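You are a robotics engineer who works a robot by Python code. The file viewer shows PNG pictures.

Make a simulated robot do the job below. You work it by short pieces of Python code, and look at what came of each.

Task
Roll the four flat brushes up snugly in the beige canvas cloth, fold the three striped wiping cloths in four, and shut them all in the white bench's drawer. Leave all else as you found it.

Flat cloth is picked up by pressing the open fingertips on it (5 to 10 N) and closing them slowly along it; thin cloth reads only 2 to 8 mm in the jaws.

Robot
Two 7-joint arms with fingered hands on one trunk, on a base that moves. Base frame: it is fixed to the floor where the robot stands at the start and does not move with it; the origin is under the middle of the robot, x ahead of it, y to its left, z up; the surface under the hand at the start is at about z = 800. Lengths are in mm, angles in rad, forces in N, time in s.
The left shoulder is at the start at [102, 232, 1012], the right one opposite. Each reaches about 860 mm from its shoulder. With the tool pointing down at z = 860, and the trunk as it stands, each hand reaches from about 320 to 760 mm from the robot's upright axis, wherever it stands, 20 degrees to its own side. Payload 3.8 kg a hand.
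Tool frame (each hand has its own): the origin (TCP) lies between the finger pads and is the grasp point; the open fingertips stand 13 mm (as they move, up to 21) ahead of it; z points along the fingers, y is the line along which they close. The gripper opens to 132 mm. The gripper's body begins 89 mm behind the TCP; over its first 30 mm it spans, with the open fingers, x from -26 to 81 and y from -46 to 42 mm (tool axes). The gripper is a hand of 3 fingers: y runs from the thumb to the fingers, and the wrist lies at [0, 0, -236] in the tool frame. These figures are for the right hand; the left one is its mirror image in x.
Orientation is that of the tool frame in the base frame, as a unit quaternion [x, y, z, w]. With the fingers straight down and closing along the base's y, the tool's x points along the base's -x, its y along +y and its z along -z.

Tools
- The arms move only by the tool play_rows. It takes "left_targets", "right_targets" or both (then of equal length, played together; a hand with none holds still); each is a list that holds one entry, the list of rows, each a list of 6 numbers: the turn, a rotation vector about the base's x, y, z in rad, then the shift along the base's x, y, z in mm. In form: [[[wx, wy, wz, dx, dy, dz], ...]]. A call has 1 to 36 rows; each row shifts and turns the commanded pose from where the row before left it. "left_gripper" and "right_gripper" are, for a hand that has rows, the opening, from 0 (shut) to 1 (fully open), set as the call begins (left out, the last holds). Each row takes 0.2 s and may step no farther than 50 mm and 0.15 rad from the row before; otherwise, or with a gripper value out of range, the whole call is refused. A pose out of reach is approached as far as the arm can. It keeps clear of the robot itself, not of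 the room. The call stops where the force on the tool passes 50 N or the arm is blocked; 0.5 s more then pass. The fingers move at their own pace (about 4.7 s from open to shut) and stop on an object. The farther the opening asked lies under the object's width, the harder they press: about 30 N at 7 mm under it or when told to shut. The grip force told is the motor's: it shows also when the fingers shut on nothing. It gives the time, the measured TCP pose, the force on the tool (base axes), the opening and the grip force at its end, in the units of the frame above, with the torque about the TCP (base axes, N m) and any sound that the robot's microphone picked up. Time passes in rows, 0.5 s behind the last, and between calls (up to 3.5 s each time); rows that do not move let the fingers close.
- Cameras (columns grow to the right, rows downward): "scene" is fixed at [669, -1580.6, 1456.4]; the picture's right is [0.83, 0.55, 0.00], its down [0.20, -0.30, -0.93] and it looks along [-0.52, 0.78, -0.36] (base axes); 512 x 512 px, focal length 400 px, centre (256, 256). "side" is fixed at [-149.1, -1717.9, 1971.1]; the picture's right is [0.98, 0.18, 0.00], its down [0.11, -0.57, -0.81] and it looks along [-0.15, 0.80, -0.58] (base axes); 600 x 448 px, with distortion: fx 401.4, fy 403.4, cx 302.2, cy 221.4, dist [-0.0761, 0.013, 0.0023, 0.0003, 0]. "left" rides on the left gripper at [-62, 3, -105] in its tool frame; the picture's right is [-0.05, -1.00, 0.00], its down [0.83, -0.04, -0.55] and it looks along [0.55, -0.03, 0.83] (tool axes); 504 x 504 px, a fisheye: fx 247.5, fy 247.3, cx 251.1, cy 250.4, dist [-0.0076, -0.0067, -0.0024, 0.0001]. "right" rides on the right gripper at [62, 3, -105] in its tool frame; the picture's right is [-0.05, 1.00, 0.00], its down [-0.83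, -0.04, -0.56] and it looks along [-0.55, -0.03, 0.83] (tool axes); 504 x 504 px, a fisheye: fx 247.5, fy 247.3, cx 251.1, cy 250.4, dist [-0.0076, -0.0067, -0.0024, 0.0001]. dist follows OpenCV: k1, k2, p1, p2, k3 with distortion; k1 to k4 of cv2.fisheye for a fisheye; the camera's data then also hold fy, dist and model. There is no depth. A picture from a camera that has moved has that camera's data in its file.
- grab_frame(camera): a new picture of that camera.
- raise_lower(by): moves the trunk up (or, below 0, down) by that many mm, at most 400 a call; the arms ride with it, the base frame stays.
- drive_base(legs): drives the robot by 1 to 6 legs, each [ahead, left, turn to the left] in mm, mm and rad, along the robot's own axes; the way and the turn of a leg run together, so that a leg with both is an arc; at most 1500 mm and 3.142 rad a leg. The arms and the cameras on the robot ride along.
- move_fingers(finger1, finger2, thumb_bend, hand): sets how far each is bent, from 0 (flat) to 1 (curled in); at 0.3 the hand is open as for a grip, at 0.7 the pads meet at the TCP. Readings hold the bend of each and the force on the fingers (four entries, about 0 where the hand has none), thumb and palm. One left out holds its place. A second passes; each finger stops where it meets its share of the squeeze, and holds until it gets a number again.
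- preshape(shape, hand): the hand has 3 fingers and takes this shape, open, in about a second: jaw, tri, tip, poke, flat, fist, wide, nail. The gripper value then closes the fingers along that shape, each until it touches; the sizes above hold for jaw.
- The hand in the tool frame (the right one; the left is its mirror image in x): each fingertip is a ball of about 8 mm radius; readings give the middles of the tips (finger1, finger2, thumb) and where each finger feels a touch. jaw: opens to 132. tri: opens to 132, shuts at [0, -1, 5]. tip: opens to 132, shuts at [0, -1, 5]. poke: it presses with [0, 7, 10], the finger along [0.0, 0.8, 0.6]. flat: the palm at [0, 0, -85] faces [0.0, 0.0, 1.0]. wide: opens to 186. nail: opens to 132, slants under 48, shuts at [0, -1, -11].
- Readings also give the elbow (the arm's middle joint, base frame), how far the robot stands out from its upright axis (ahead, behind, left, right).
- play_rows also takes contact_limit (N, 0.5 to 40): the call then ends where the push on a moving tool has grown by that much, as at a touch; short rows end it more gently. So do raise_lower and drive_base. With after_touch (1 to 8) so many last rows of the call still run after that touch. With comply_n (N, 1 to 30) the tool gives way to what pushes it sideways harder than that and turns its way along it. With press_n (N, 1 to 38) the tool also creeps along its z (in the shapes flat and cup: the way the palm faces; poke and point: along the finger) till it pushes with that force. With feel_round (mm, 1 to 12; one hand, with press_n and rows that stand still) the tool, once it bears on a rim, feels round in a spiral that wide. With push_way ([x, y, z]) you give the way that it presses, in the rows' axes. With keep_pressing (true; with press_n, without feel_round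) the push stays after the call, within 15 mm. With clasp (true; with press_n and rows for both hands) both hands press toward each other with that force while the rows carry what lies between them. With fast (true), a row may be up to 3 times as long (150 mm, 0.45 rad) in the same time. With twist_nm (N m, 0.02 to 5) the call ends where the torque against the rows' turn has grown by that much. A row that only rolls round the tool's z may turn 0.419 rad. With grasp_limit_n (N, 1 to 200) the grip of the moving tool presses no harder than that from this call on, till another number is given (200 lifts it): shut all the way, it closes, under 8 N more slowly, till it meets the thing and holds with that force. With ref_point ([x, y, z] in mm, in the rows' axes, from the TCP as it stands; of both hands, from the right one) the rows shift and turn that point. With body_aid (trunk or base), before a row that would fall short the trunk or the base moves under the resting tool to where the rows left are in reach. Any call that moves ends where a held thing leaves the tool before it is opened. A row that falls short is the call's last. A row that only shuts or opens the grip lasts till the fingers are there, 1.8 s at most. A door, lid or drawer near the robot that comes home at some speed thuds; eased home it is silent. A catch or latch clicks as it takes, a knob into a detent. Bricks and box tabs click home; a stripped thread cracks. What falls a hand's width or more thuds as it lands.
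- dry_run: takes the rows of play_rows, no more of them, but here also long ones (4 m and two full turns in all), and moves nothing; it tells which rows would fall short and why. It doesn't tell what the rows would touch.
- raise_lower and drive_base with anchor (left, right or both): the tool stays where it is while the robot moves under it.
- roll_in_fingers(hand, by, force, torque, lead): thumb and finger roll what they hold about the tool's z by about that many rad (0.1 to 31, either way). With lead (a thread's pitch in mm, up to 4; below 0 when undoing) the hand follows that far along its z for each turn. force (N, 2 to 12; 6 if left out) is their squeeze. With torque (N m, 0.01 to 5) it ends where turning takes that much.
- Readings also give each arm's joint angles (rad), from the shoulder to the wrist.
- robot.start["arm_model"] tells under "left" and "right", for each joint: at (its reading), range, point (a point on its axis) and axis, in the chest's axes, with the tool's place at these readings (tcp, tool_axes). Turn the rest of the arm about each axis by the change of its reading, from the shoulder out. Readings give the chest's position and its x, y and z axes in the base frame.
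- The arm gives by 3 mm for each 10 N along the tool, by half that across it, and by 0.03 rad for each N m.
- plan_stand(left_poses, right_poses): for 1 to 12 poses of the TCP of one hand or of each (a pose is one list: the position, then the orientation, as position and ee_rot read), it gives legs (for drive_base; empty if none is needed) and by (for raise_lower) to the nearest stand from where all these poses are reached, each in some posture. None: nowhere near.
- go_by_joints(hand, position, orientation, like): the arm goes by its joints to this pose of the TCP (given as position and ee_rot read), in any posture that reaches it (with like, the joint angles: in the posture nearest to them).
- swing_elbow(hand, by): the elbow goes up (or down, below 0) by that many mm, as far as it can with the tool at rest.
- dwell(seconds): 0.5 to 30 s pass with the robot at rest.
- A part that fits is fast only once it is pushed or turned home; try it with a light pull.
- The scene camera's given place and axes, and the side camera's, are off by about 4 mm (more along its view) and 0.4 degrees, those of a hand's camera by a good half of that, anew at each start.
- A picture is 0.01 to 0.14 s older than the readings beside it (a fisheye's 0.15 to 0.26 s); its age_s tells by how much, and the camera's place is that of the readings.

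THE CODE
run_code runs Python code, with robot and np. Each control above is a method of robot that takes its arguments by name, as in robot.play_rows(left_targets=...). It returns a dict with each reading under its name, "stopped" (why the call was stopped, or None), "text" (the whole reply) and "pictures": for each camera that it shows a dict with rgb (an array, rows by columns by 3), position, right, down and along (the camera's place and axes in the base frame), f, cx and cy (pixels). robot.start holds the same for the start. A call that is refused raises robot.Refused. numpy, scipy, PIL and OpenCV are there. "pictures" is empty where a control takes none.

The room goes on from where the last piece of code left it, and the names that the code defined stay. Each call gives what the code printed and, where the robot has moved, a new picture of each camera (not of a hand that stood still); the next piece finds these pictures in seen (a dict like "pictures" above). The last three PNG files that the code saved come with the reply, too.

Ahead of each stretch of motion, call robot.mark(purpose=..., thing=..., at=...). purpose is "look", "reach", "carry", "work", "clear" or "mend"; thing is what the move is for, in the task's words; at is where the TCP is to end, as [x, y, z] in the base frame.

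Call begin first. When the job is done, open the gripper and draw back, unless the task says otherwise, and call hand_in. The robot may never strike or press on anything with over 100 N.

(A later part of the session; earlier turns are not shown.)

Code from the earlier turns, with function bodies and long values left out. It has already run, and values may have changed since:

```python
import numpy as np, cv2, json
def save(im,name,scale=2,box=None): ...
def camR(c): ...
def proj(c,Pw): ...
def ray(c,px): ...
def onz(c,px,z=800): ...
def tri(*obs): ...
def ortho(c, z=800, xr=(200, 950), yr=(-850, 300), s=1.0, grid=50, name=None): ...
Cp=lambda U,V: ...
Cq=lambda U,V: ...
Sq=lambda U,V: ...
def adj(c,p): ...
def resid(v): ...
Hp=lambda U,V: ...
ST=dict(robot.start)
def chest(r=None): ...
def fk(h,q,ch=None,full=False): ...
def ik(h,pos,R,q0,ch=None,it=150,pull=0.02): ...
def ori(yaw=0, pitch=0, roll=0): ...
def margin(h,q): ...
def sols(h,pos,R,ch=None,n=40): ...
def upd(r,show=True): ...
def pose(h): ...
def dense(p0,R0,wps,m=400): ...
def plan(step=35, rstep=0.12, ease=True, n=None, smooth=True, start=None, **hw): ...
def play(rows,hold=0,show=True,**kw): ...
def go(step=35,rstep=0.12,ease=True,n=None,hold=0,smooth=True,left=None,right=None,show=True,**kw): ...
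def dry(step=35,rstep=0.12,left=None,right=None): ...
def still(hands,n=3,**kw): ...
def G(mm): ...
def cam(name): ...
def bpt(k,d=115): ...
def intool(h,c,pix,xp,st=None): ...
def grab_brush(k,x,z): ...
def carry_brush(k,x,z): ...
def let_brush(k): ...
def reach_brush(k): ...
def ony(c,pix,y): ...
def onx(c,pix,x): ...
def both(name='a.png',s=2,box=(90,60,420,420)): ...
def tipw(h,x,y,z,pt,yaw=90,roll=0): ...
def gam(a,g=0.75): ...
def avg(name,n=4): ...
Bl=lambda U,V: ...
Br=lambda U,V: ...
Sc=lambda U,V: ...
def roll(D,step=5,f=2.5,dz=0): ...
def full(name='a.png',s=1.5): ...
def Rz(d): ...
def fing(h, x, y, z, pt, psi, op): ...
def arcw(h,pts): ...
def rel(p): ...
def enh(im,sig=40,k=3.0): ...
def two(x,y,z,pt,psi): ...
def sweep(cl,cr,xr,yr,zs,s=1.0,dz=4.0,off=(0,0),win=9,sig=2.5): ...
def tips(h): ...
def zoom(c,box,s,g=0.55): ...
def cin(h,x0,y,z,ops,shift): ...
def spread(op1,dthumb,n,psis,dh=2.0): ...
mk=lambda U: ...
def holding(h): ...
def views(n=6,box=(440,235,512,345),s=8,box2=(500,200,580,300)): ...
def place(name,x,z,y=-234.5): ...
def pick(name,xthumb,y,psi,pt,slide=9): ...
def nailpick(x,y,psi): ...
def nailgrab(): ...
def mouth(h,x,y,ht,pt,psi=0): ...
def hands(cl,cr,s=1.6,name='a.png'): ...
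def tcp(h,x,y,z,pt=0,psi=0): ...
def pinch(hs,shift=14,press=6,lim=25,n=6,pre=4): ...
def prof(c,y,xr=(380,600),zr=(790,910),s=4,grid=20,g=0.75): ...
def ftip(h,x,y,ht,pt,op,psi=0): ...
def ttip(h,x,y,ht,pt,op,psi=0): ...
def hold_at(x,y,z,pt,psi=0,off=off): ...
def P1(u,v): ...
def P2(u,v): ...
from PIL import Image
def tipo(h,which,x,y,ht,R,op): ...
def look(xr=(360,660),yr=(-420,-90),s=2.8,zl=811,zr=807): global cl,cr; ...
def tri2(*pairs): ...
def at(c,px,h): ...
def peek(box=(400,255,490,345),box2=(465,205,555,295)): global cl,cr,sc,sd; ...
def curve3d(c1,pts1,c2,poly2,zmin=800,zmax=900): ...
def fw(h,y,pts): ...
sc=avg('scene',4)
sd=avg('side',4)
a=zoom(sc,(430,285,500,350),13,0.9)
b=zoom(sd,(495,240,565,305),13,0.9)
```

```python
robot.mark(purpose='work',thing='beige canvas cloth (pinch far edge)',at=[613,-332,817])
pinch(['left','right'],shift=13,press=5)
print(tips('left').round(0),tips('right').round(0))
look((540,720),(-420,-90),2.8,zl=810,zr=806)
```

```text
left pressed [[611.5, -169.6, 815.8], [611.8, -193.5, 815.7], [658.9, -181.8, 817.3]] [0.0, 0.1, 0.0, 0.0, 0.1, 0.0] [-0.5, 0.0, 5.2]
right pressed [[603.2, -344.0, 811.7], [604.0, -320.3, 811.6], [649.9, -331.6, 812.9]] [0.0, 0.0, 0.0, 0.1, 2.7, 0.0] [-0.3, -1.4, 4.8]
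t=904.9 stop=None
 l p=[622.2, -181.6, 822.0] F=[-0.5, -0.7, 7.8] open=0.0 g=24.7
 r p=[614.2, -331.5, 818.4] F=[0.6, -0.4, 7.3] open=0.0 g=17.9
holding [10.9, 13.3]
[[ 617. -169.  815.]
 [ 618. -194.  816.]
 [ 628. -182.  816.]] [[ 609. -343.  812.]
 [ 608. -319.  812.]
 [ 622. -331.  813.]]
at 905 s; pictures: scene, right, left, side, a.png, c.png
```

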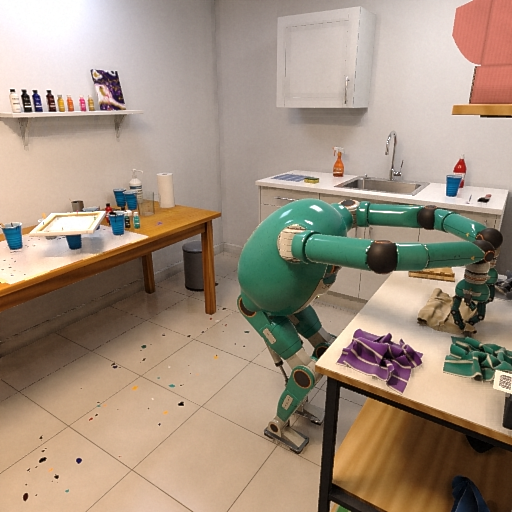

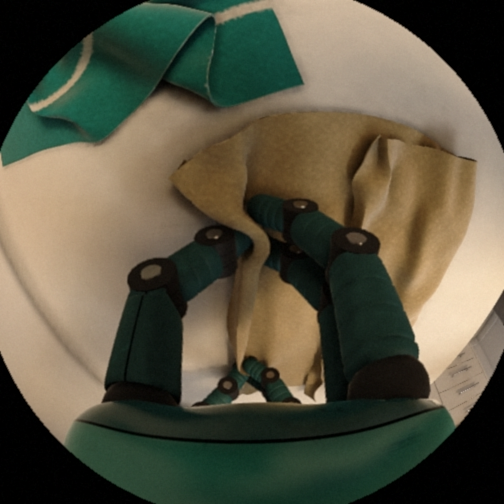

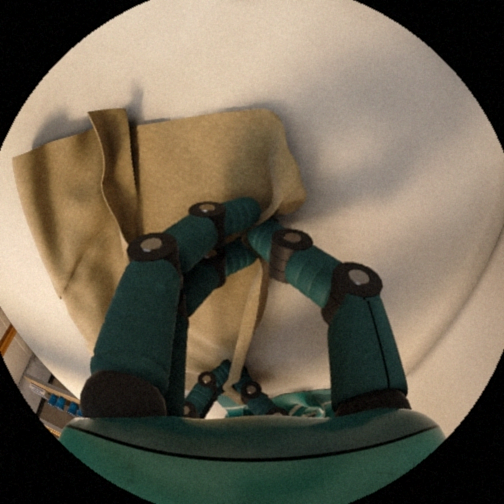

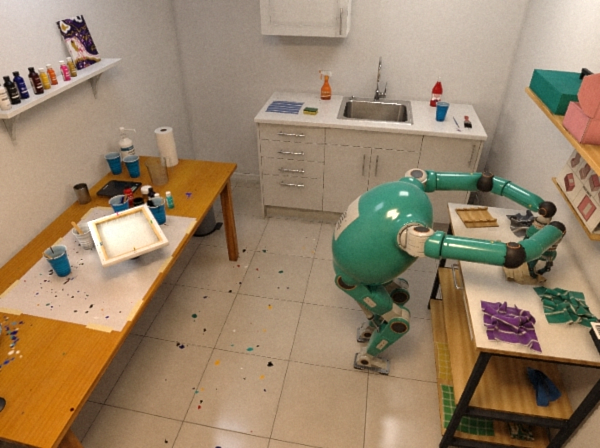

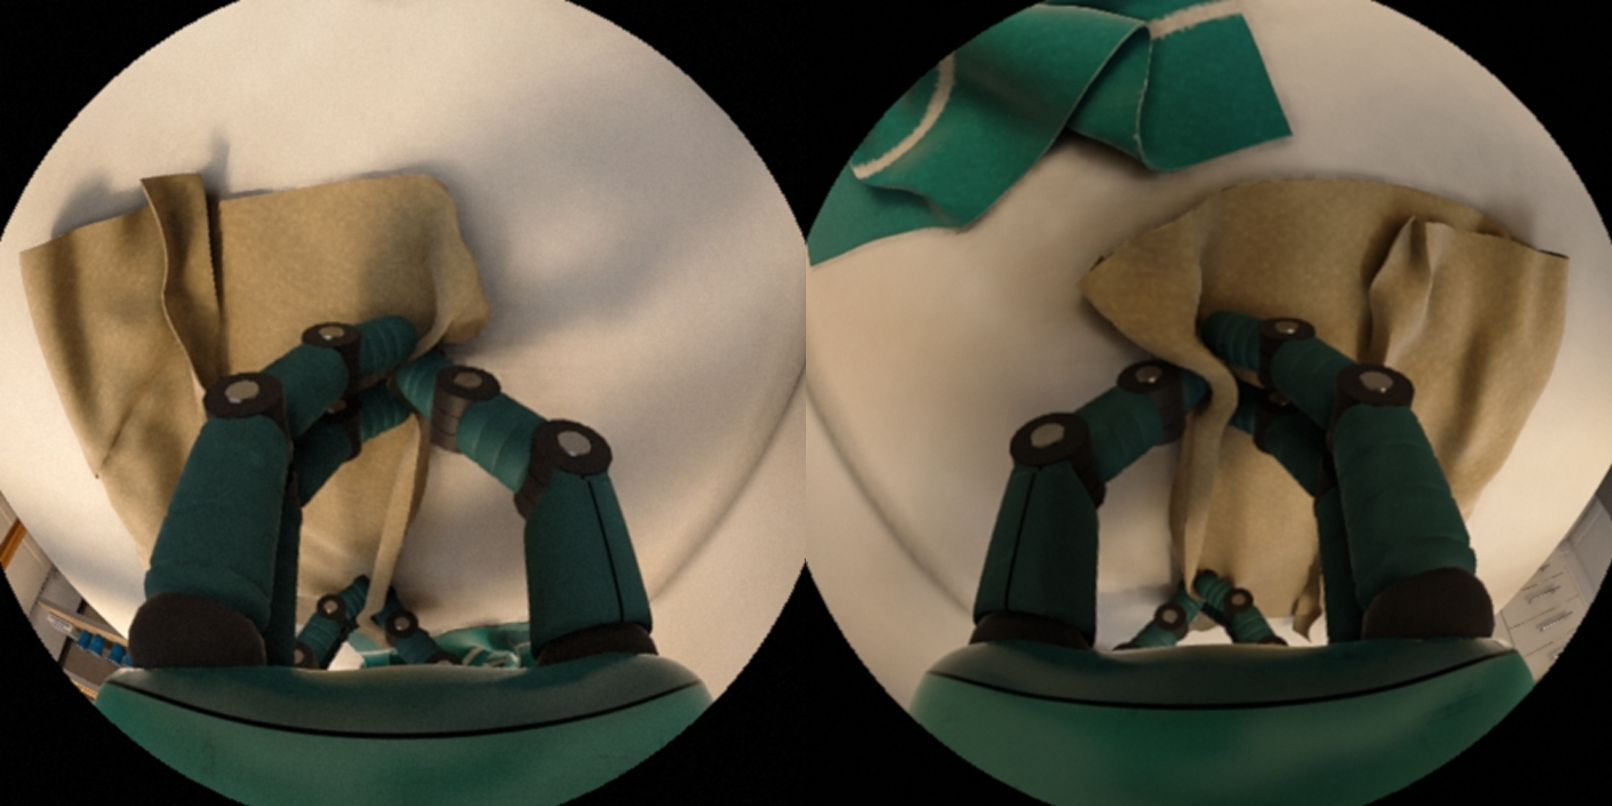

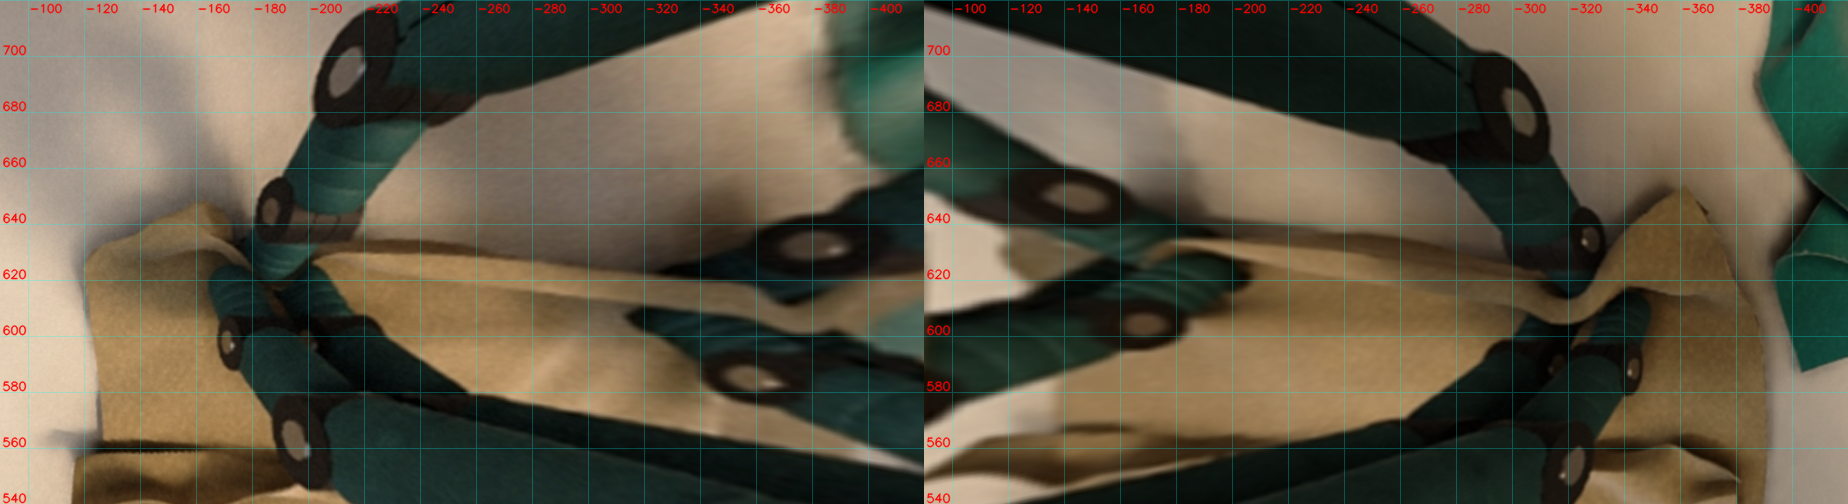

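```python
robot.mark(purpose='work',thing='beige canvas cloth (outer turn round the brushes)',at=[500,-330,890])
Lp=[(618,36,0),(598,66,0),(566,87,2),(528,96,5),(498,91,9)]
Rp=[(607,34,0),(588,61,0),(558,80,2),(524,88,5),(498,83,9)]
L=[mouth('left',x,-182,ht,p) for x,ht,p in Lp]; Rr=[mouth('right',x,-332,ht,p) for x,ht,p in Rp]
go(left=L,right=Rr,step=16)
print(holding('left'),holding('right'))
peek((400,255,490,345),(470,215,550,295))
```

```text
t=908.4 stop=None
 l p=[494.2, -181.7, 898.9] F=[0.0, -1.3, 1.3] open=0.0 g=25.1
 r p=[495.6, -332.0, 886.2] F=[-0.3, 0.6, 0.2] open=0.0 g=25.0
9.6 10.4
at 911 s; pictures: scene, right, left, side, a.png, b.png
```

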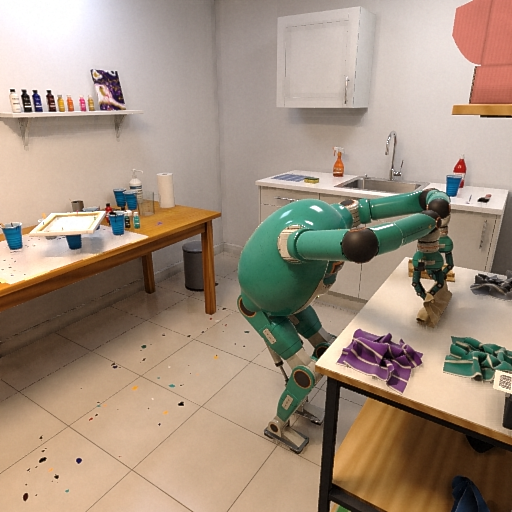

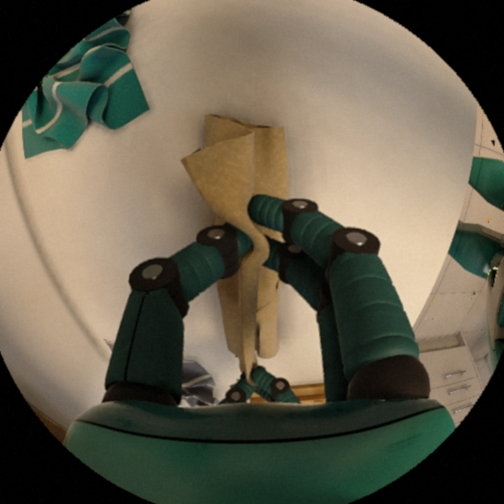

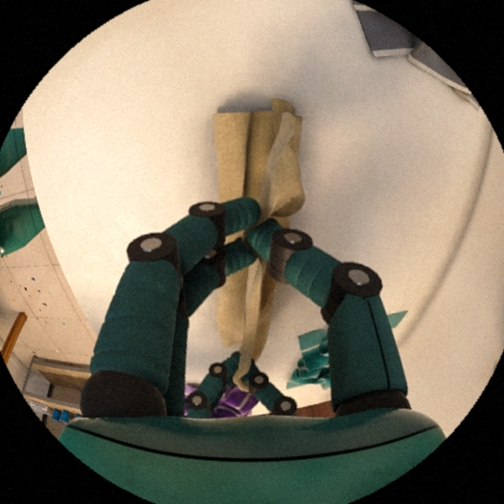

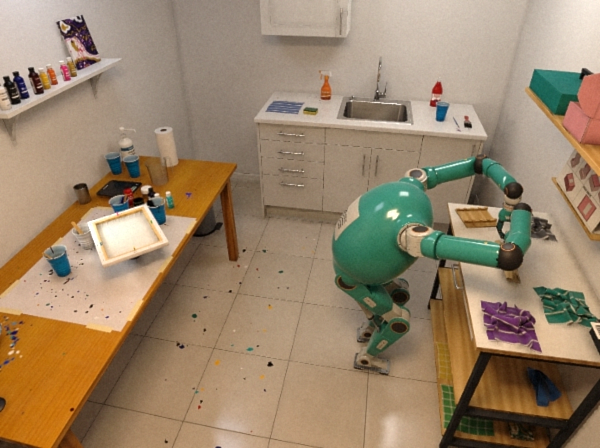

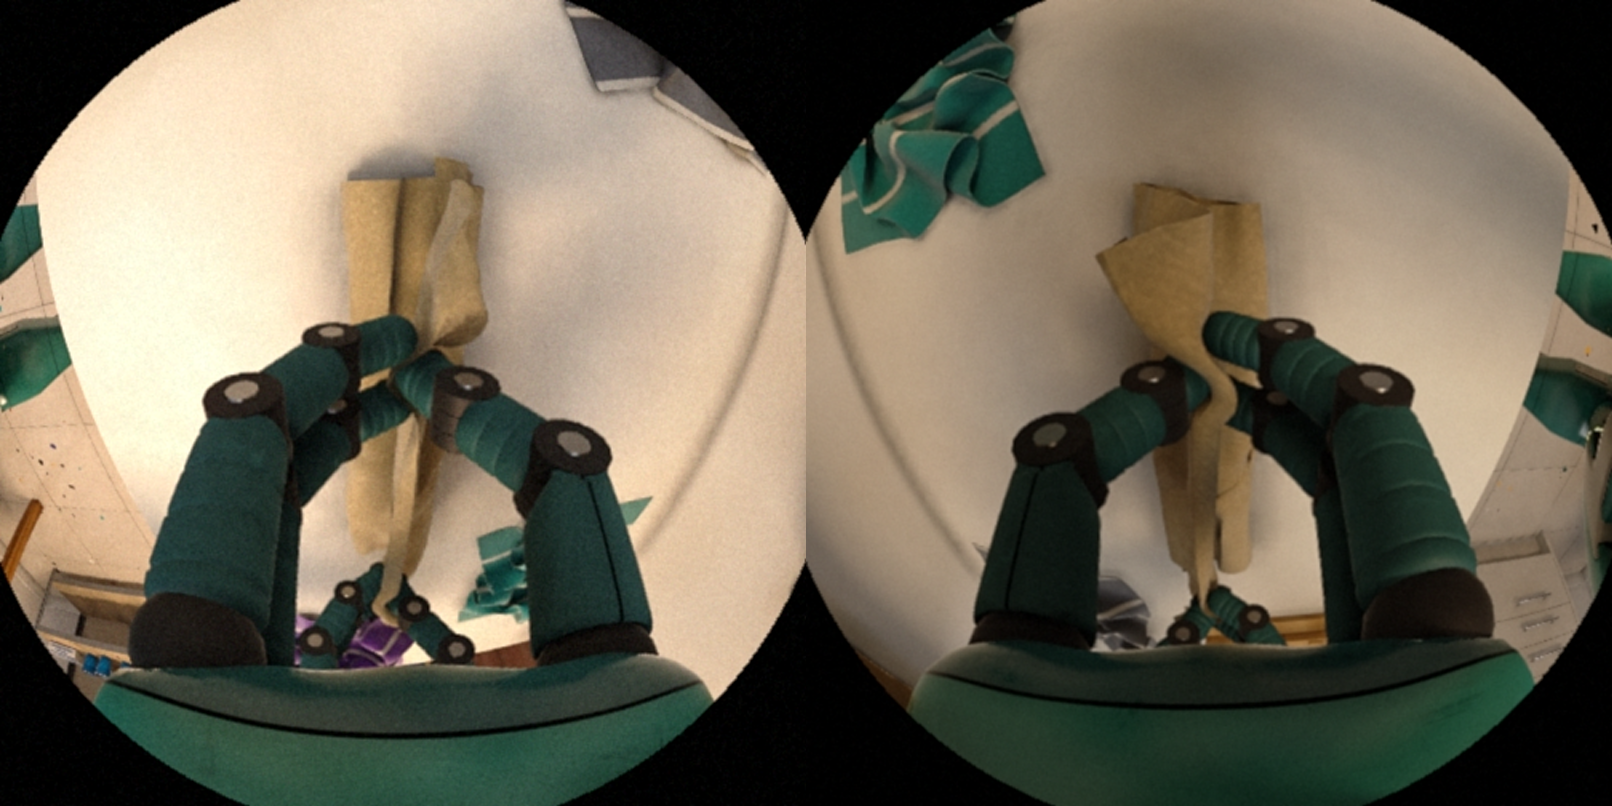

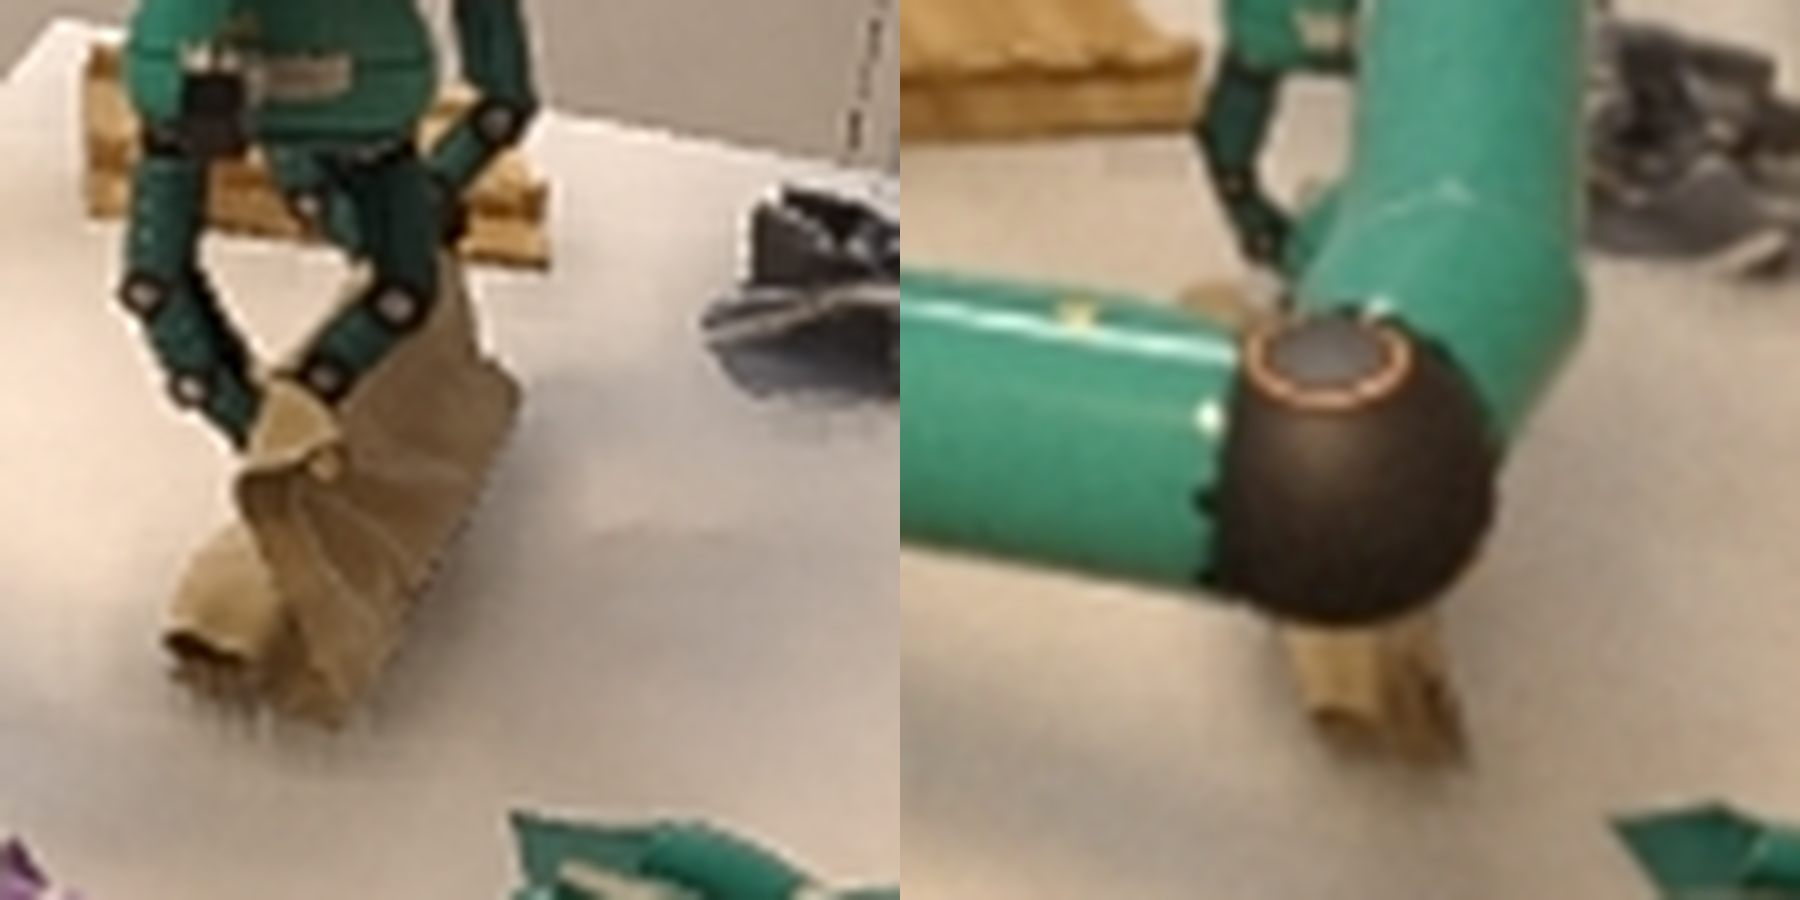

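```python
look((420,620),(-420,-90),2.8,zl=817,zr=813)
# draw reference lines in scene view
def ovl(c,box,s,lines,g=0.9):
    im=np.ascontiguousarray(zoom(c,box,s,g))
    for pts,col in lines:
        uv=proj(c,np.array(pts,float)); 
        if c is sc: uv=uv-np.array([1.3,0.8])
        q=((uv-np.array(box[:2])+0.5)*s).astype(np.int32)
        cv2.polylines(im,[q],False,col,1,cv2.LINE_AA)
    return im
lines=[([[x,-385,803],[x,-385,843]],(255,0,0)) for x in range(460,581,20)]+[([[460,-385,z],[580,-385,z]],(0,255,255)) for z in (803,823,843)]
sc=avg('scene',6)
Image.fromarray(ovl(sc,(405,285,460,335),18,lines)).save('b.png')
```

```text
at 911 s; pictures: a.png, c.png, b.png
```

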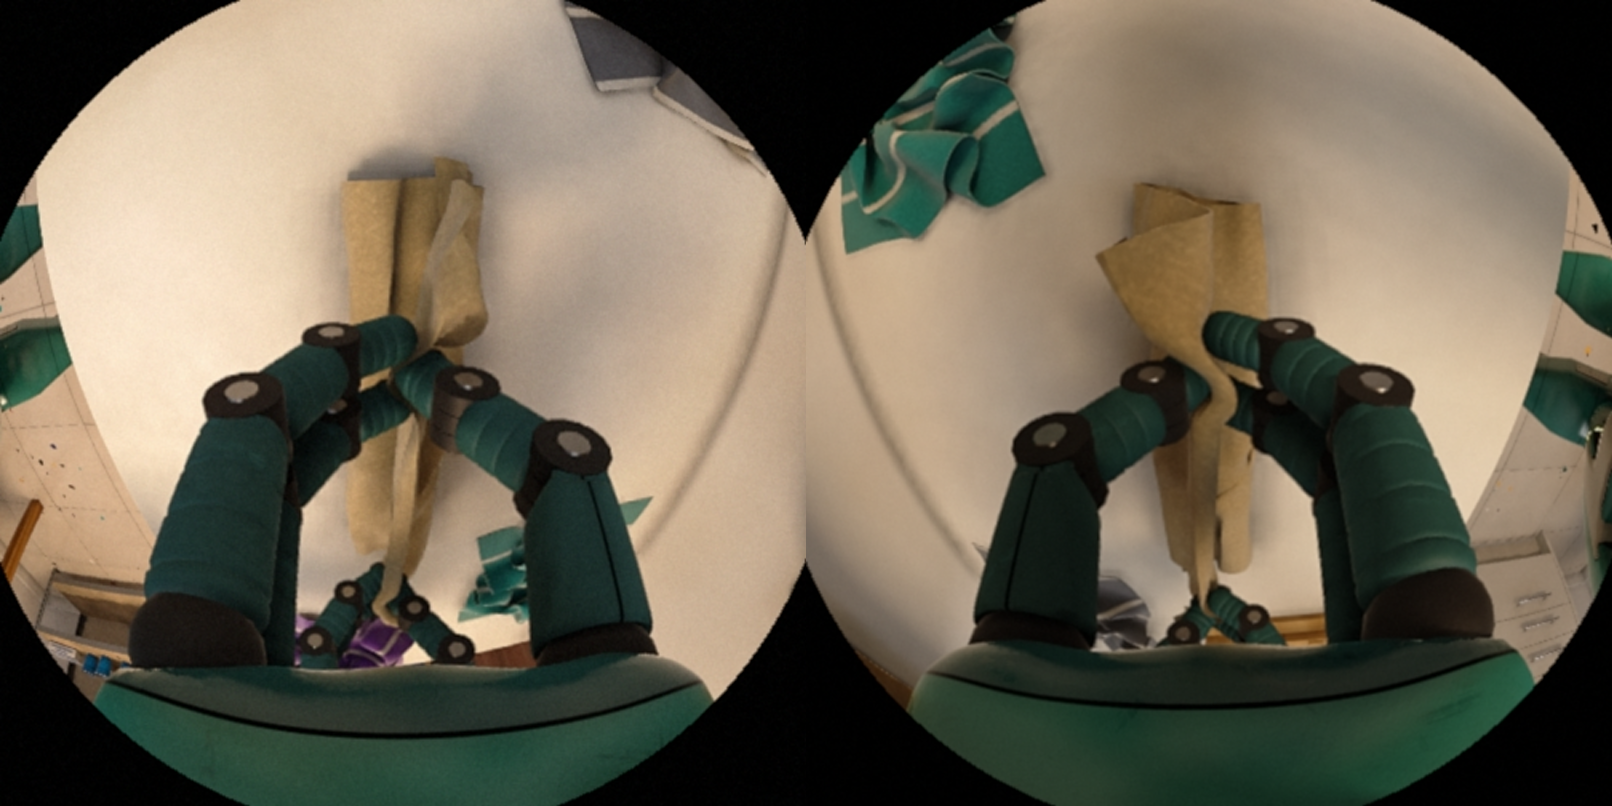

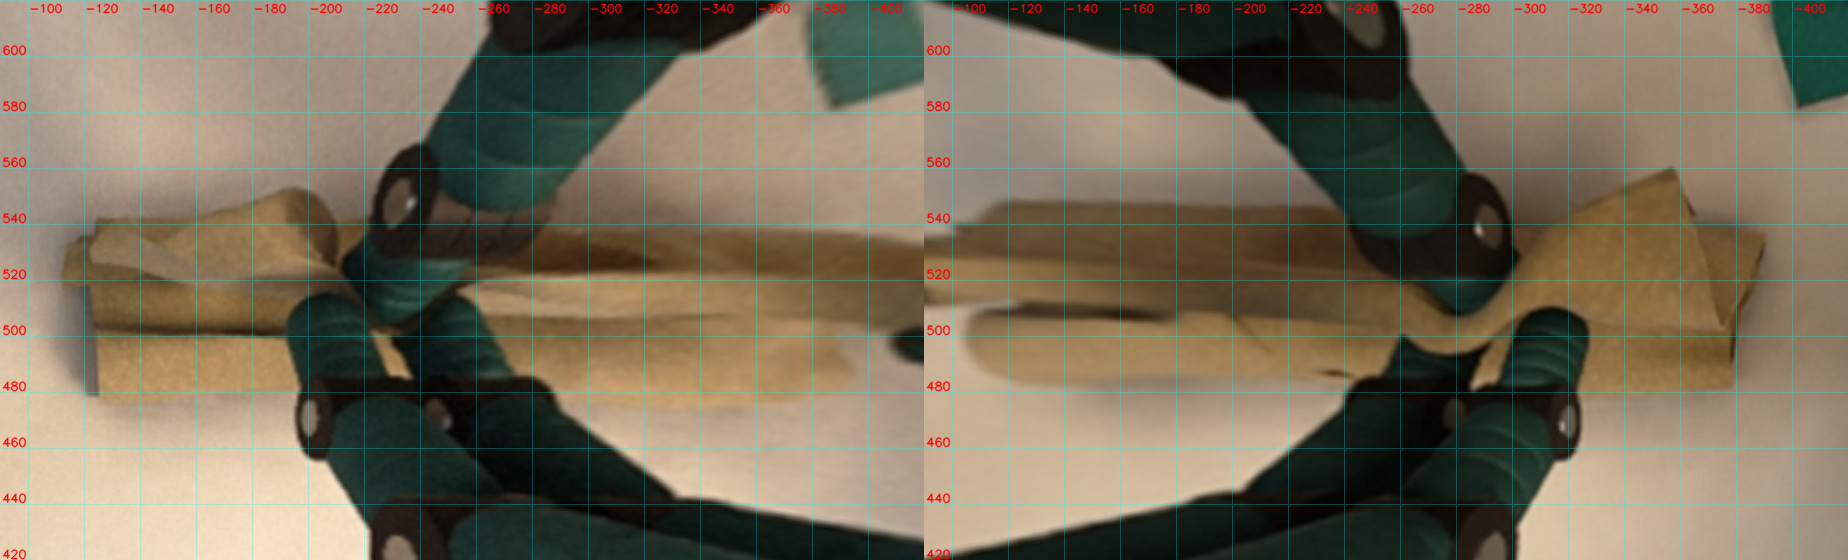

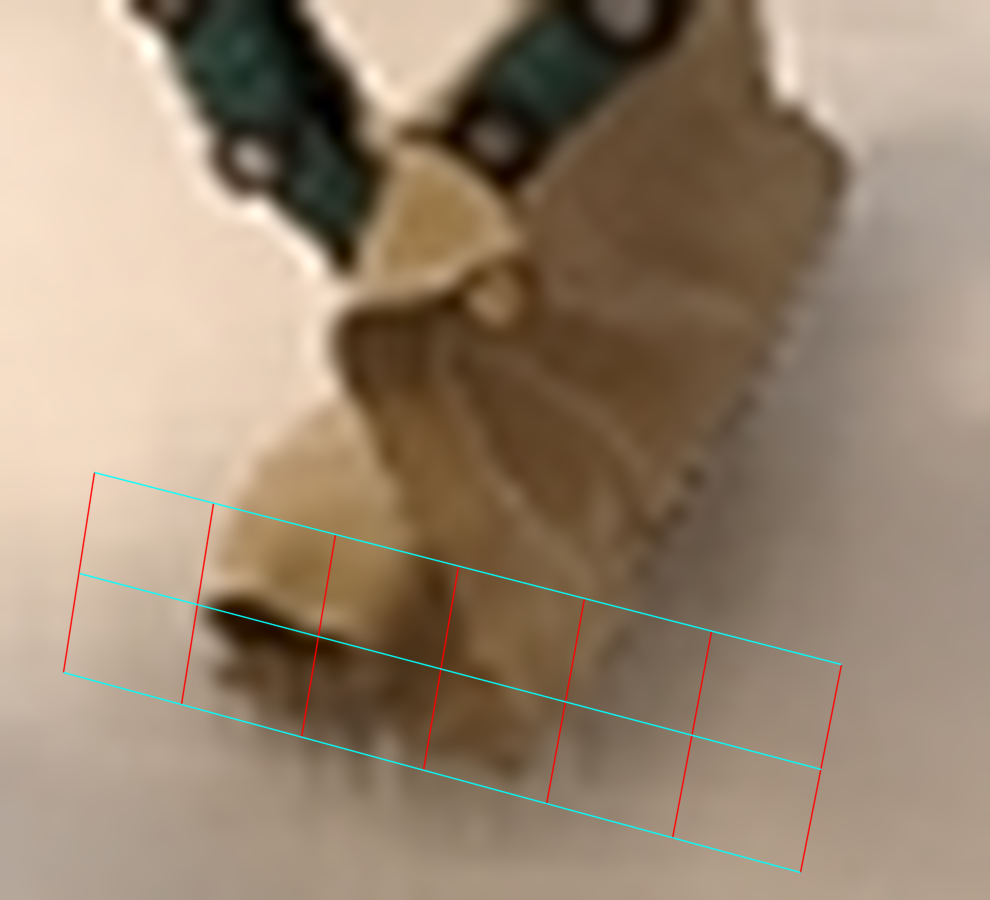

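```python
robot.mark(purpose='work',thing='beige canvas cloth (outer turn round the brushes)',at=[436,-332,830])
Lp=[(470,74,13),(449,53,17),(436,32,20),(431,21,20)]
Rp=[(474,67,13),(454,48,17),(442,30,20),(437,21,20)]
L=[mouth('left',x,-182,ht,p) for x,ht,p in Lp]; Rr=[mouth('right',x,-332,ht,p) for x,ht,p in Rp]
go(left=L,right=Rr,step=13)
print(holding('left'),holding('right'))
look((400,600),(-420,-90),2.8,zl=817,zr=813)
sc=avg('scene',6)
lines=[([[x,-385,803],[x,-385,843]],(255,0,0)) for x in range(420,541,20)]+[([[420,-385,z],[540,-385,z]],(0,255,255)) for z in (803,823,843)]
Image.fromarray(ovl(sc,(395,280,455,335),17,lines)).save('b.png')
```

```text
t=913.0 stop=None
 l p=[426.5, -182.5, 831.6] F=[-0.6, -0.6, 1.3] open=0.0 g=25.2
 r p=[435.2, -331.8, 828.9] F=[-0.3, 0.1, 0.0] open=0.0 g=24.7
9.6 10.4
at 913 s; pictures: scene, right, left, side, a.png, c.png, b.png
```

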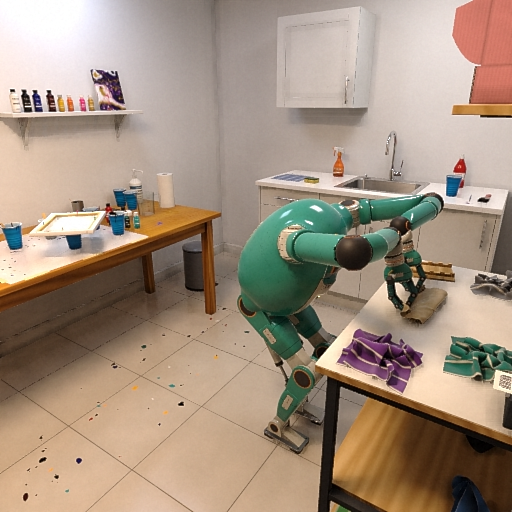

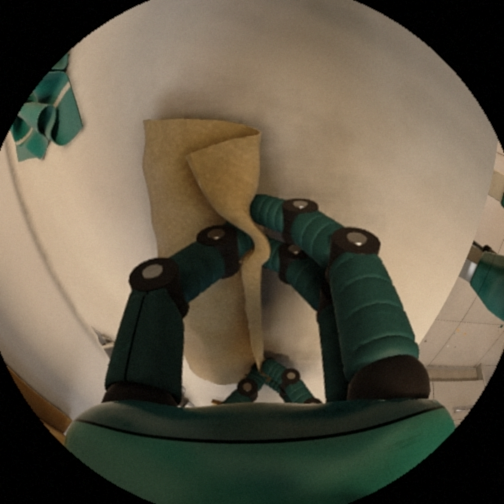

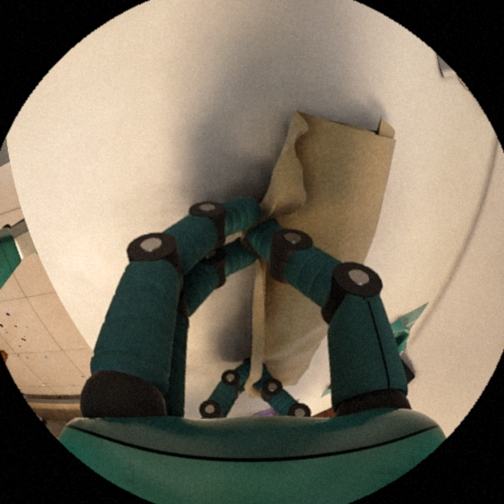

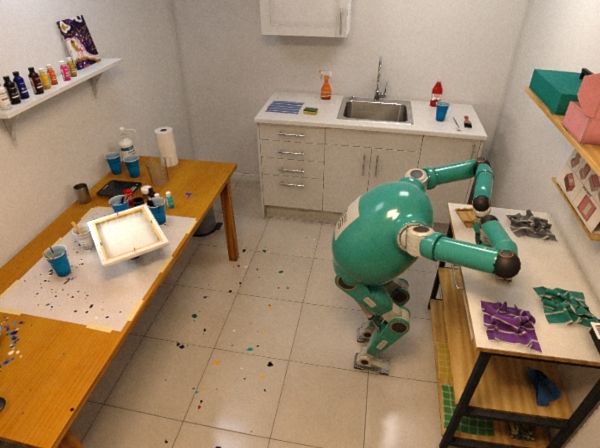

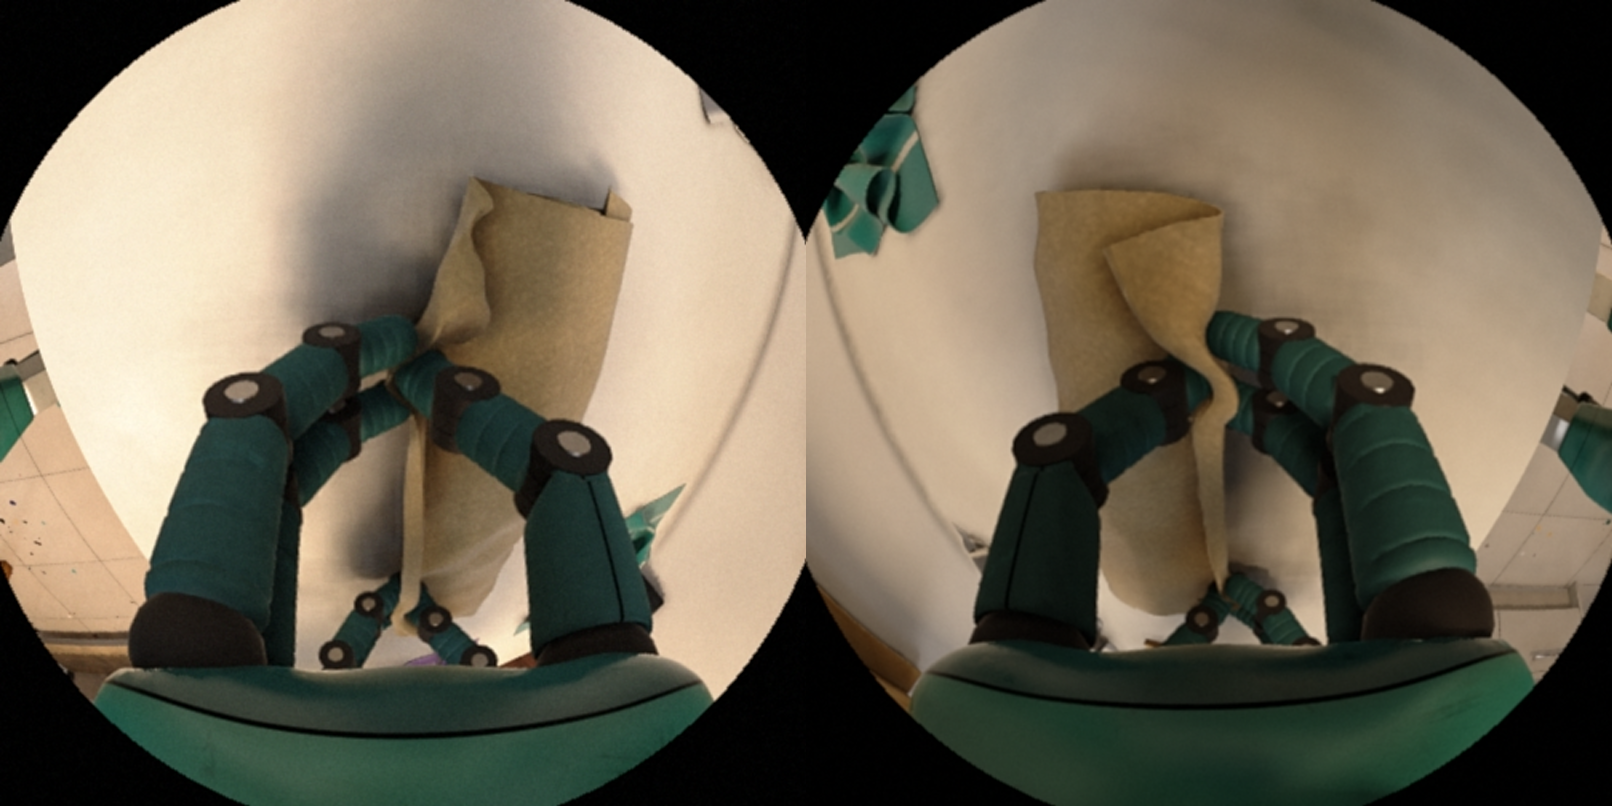

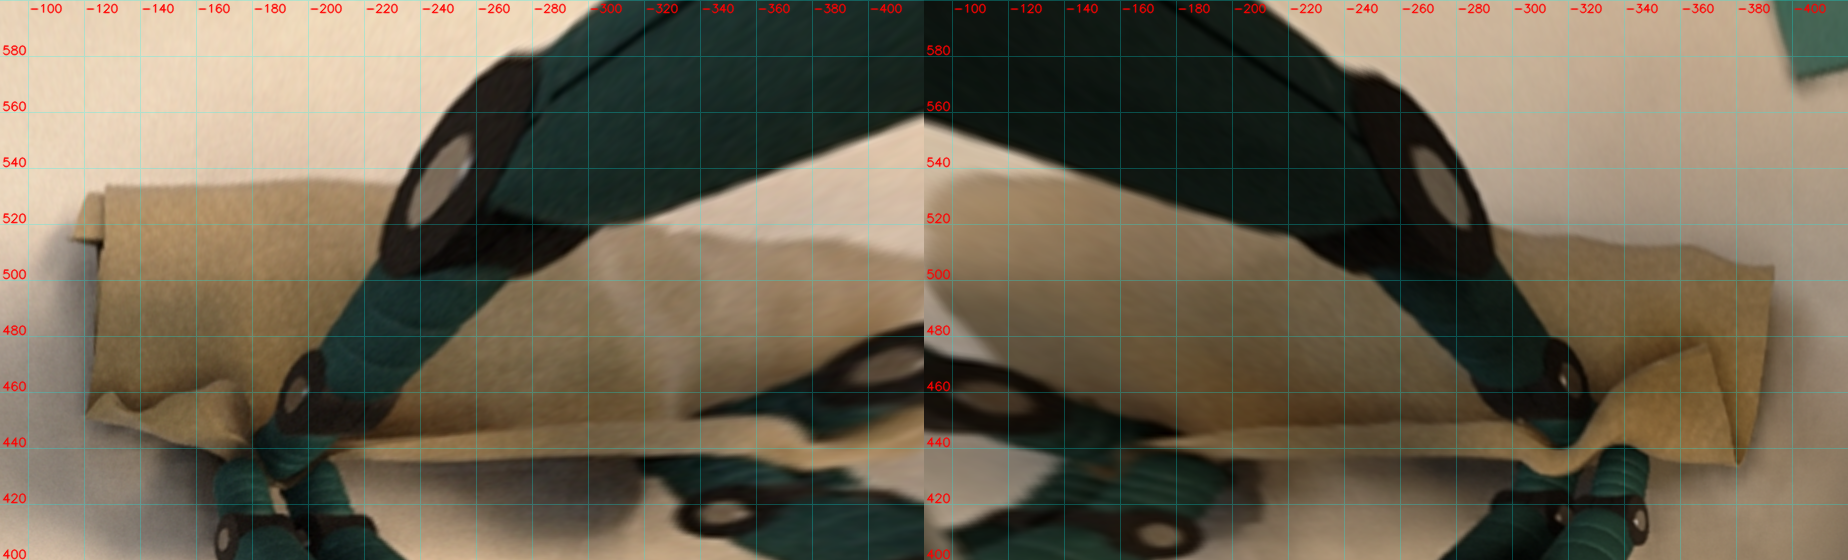

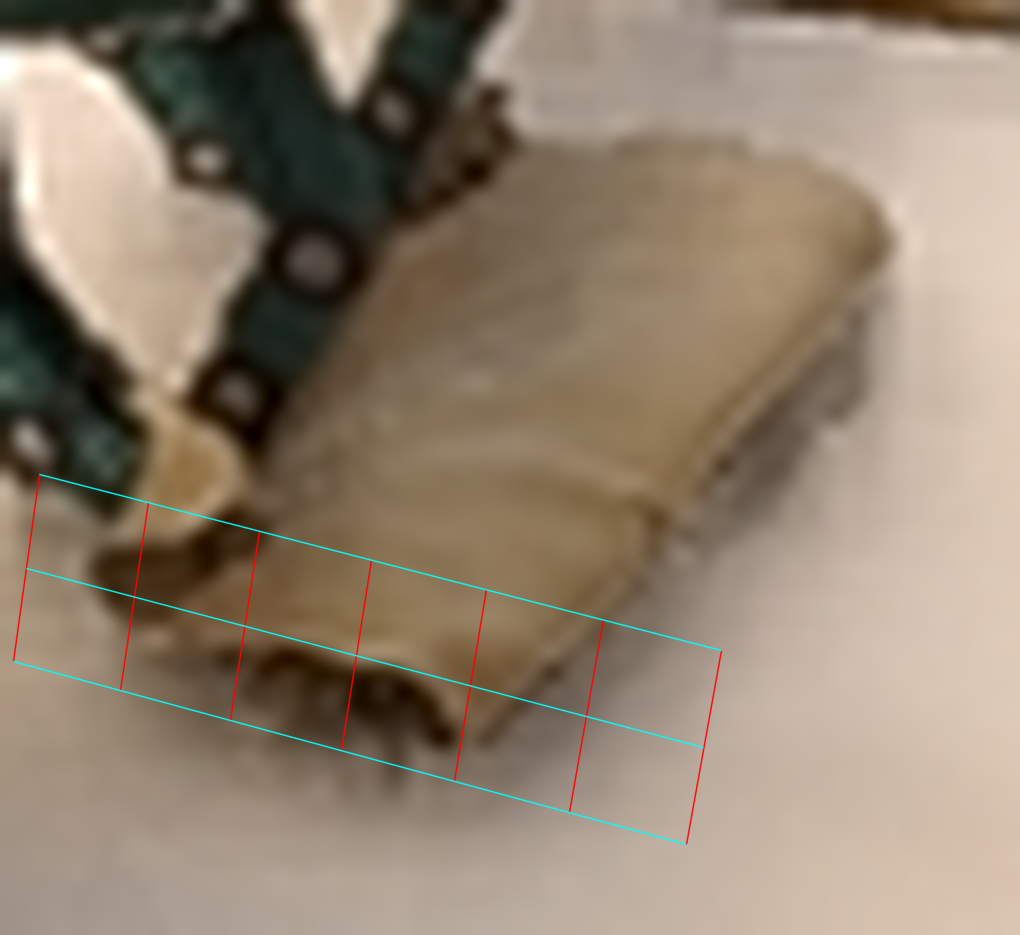

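```python
robot.mark(purpose='work',thing='beige canvas cloth (draw the turn snug)',at=[430,-332,822])
Lp=[(421,17,20),(412,13,20)]
Rp=[(435,17,20),(432,13,20)]
L=[mouth('left',x,-182,ht,p) for x,ht,p in Lp]; Rr=[mouth('right',x,-332,ht,p) for x,ht,p in Rp]
go(left=L,right=Rr,step=6)
print(holding('left'),holding('right'))
look((380,580),(-420,-90),2.8,zl=817,zr=813)
sc=avg('scene',6)
Image.fromarray(ovl(sc,(395,280,455,335),17,lines)).save('b.png')
```

```text
t=914.4 stop=None
 l p=[407.0, -182.1, 825.4] F=[0.1, -2.3, 1.0] open=0.0 g=24.9
 r p=[430.6, -331.8, 820.5] F=[-0.7, 1.9, 0.4] open=0.0 g=25.1
9.6 10.4
at 915 s; pictures: scene, right, left, side, a.png, c.png, b.png
```

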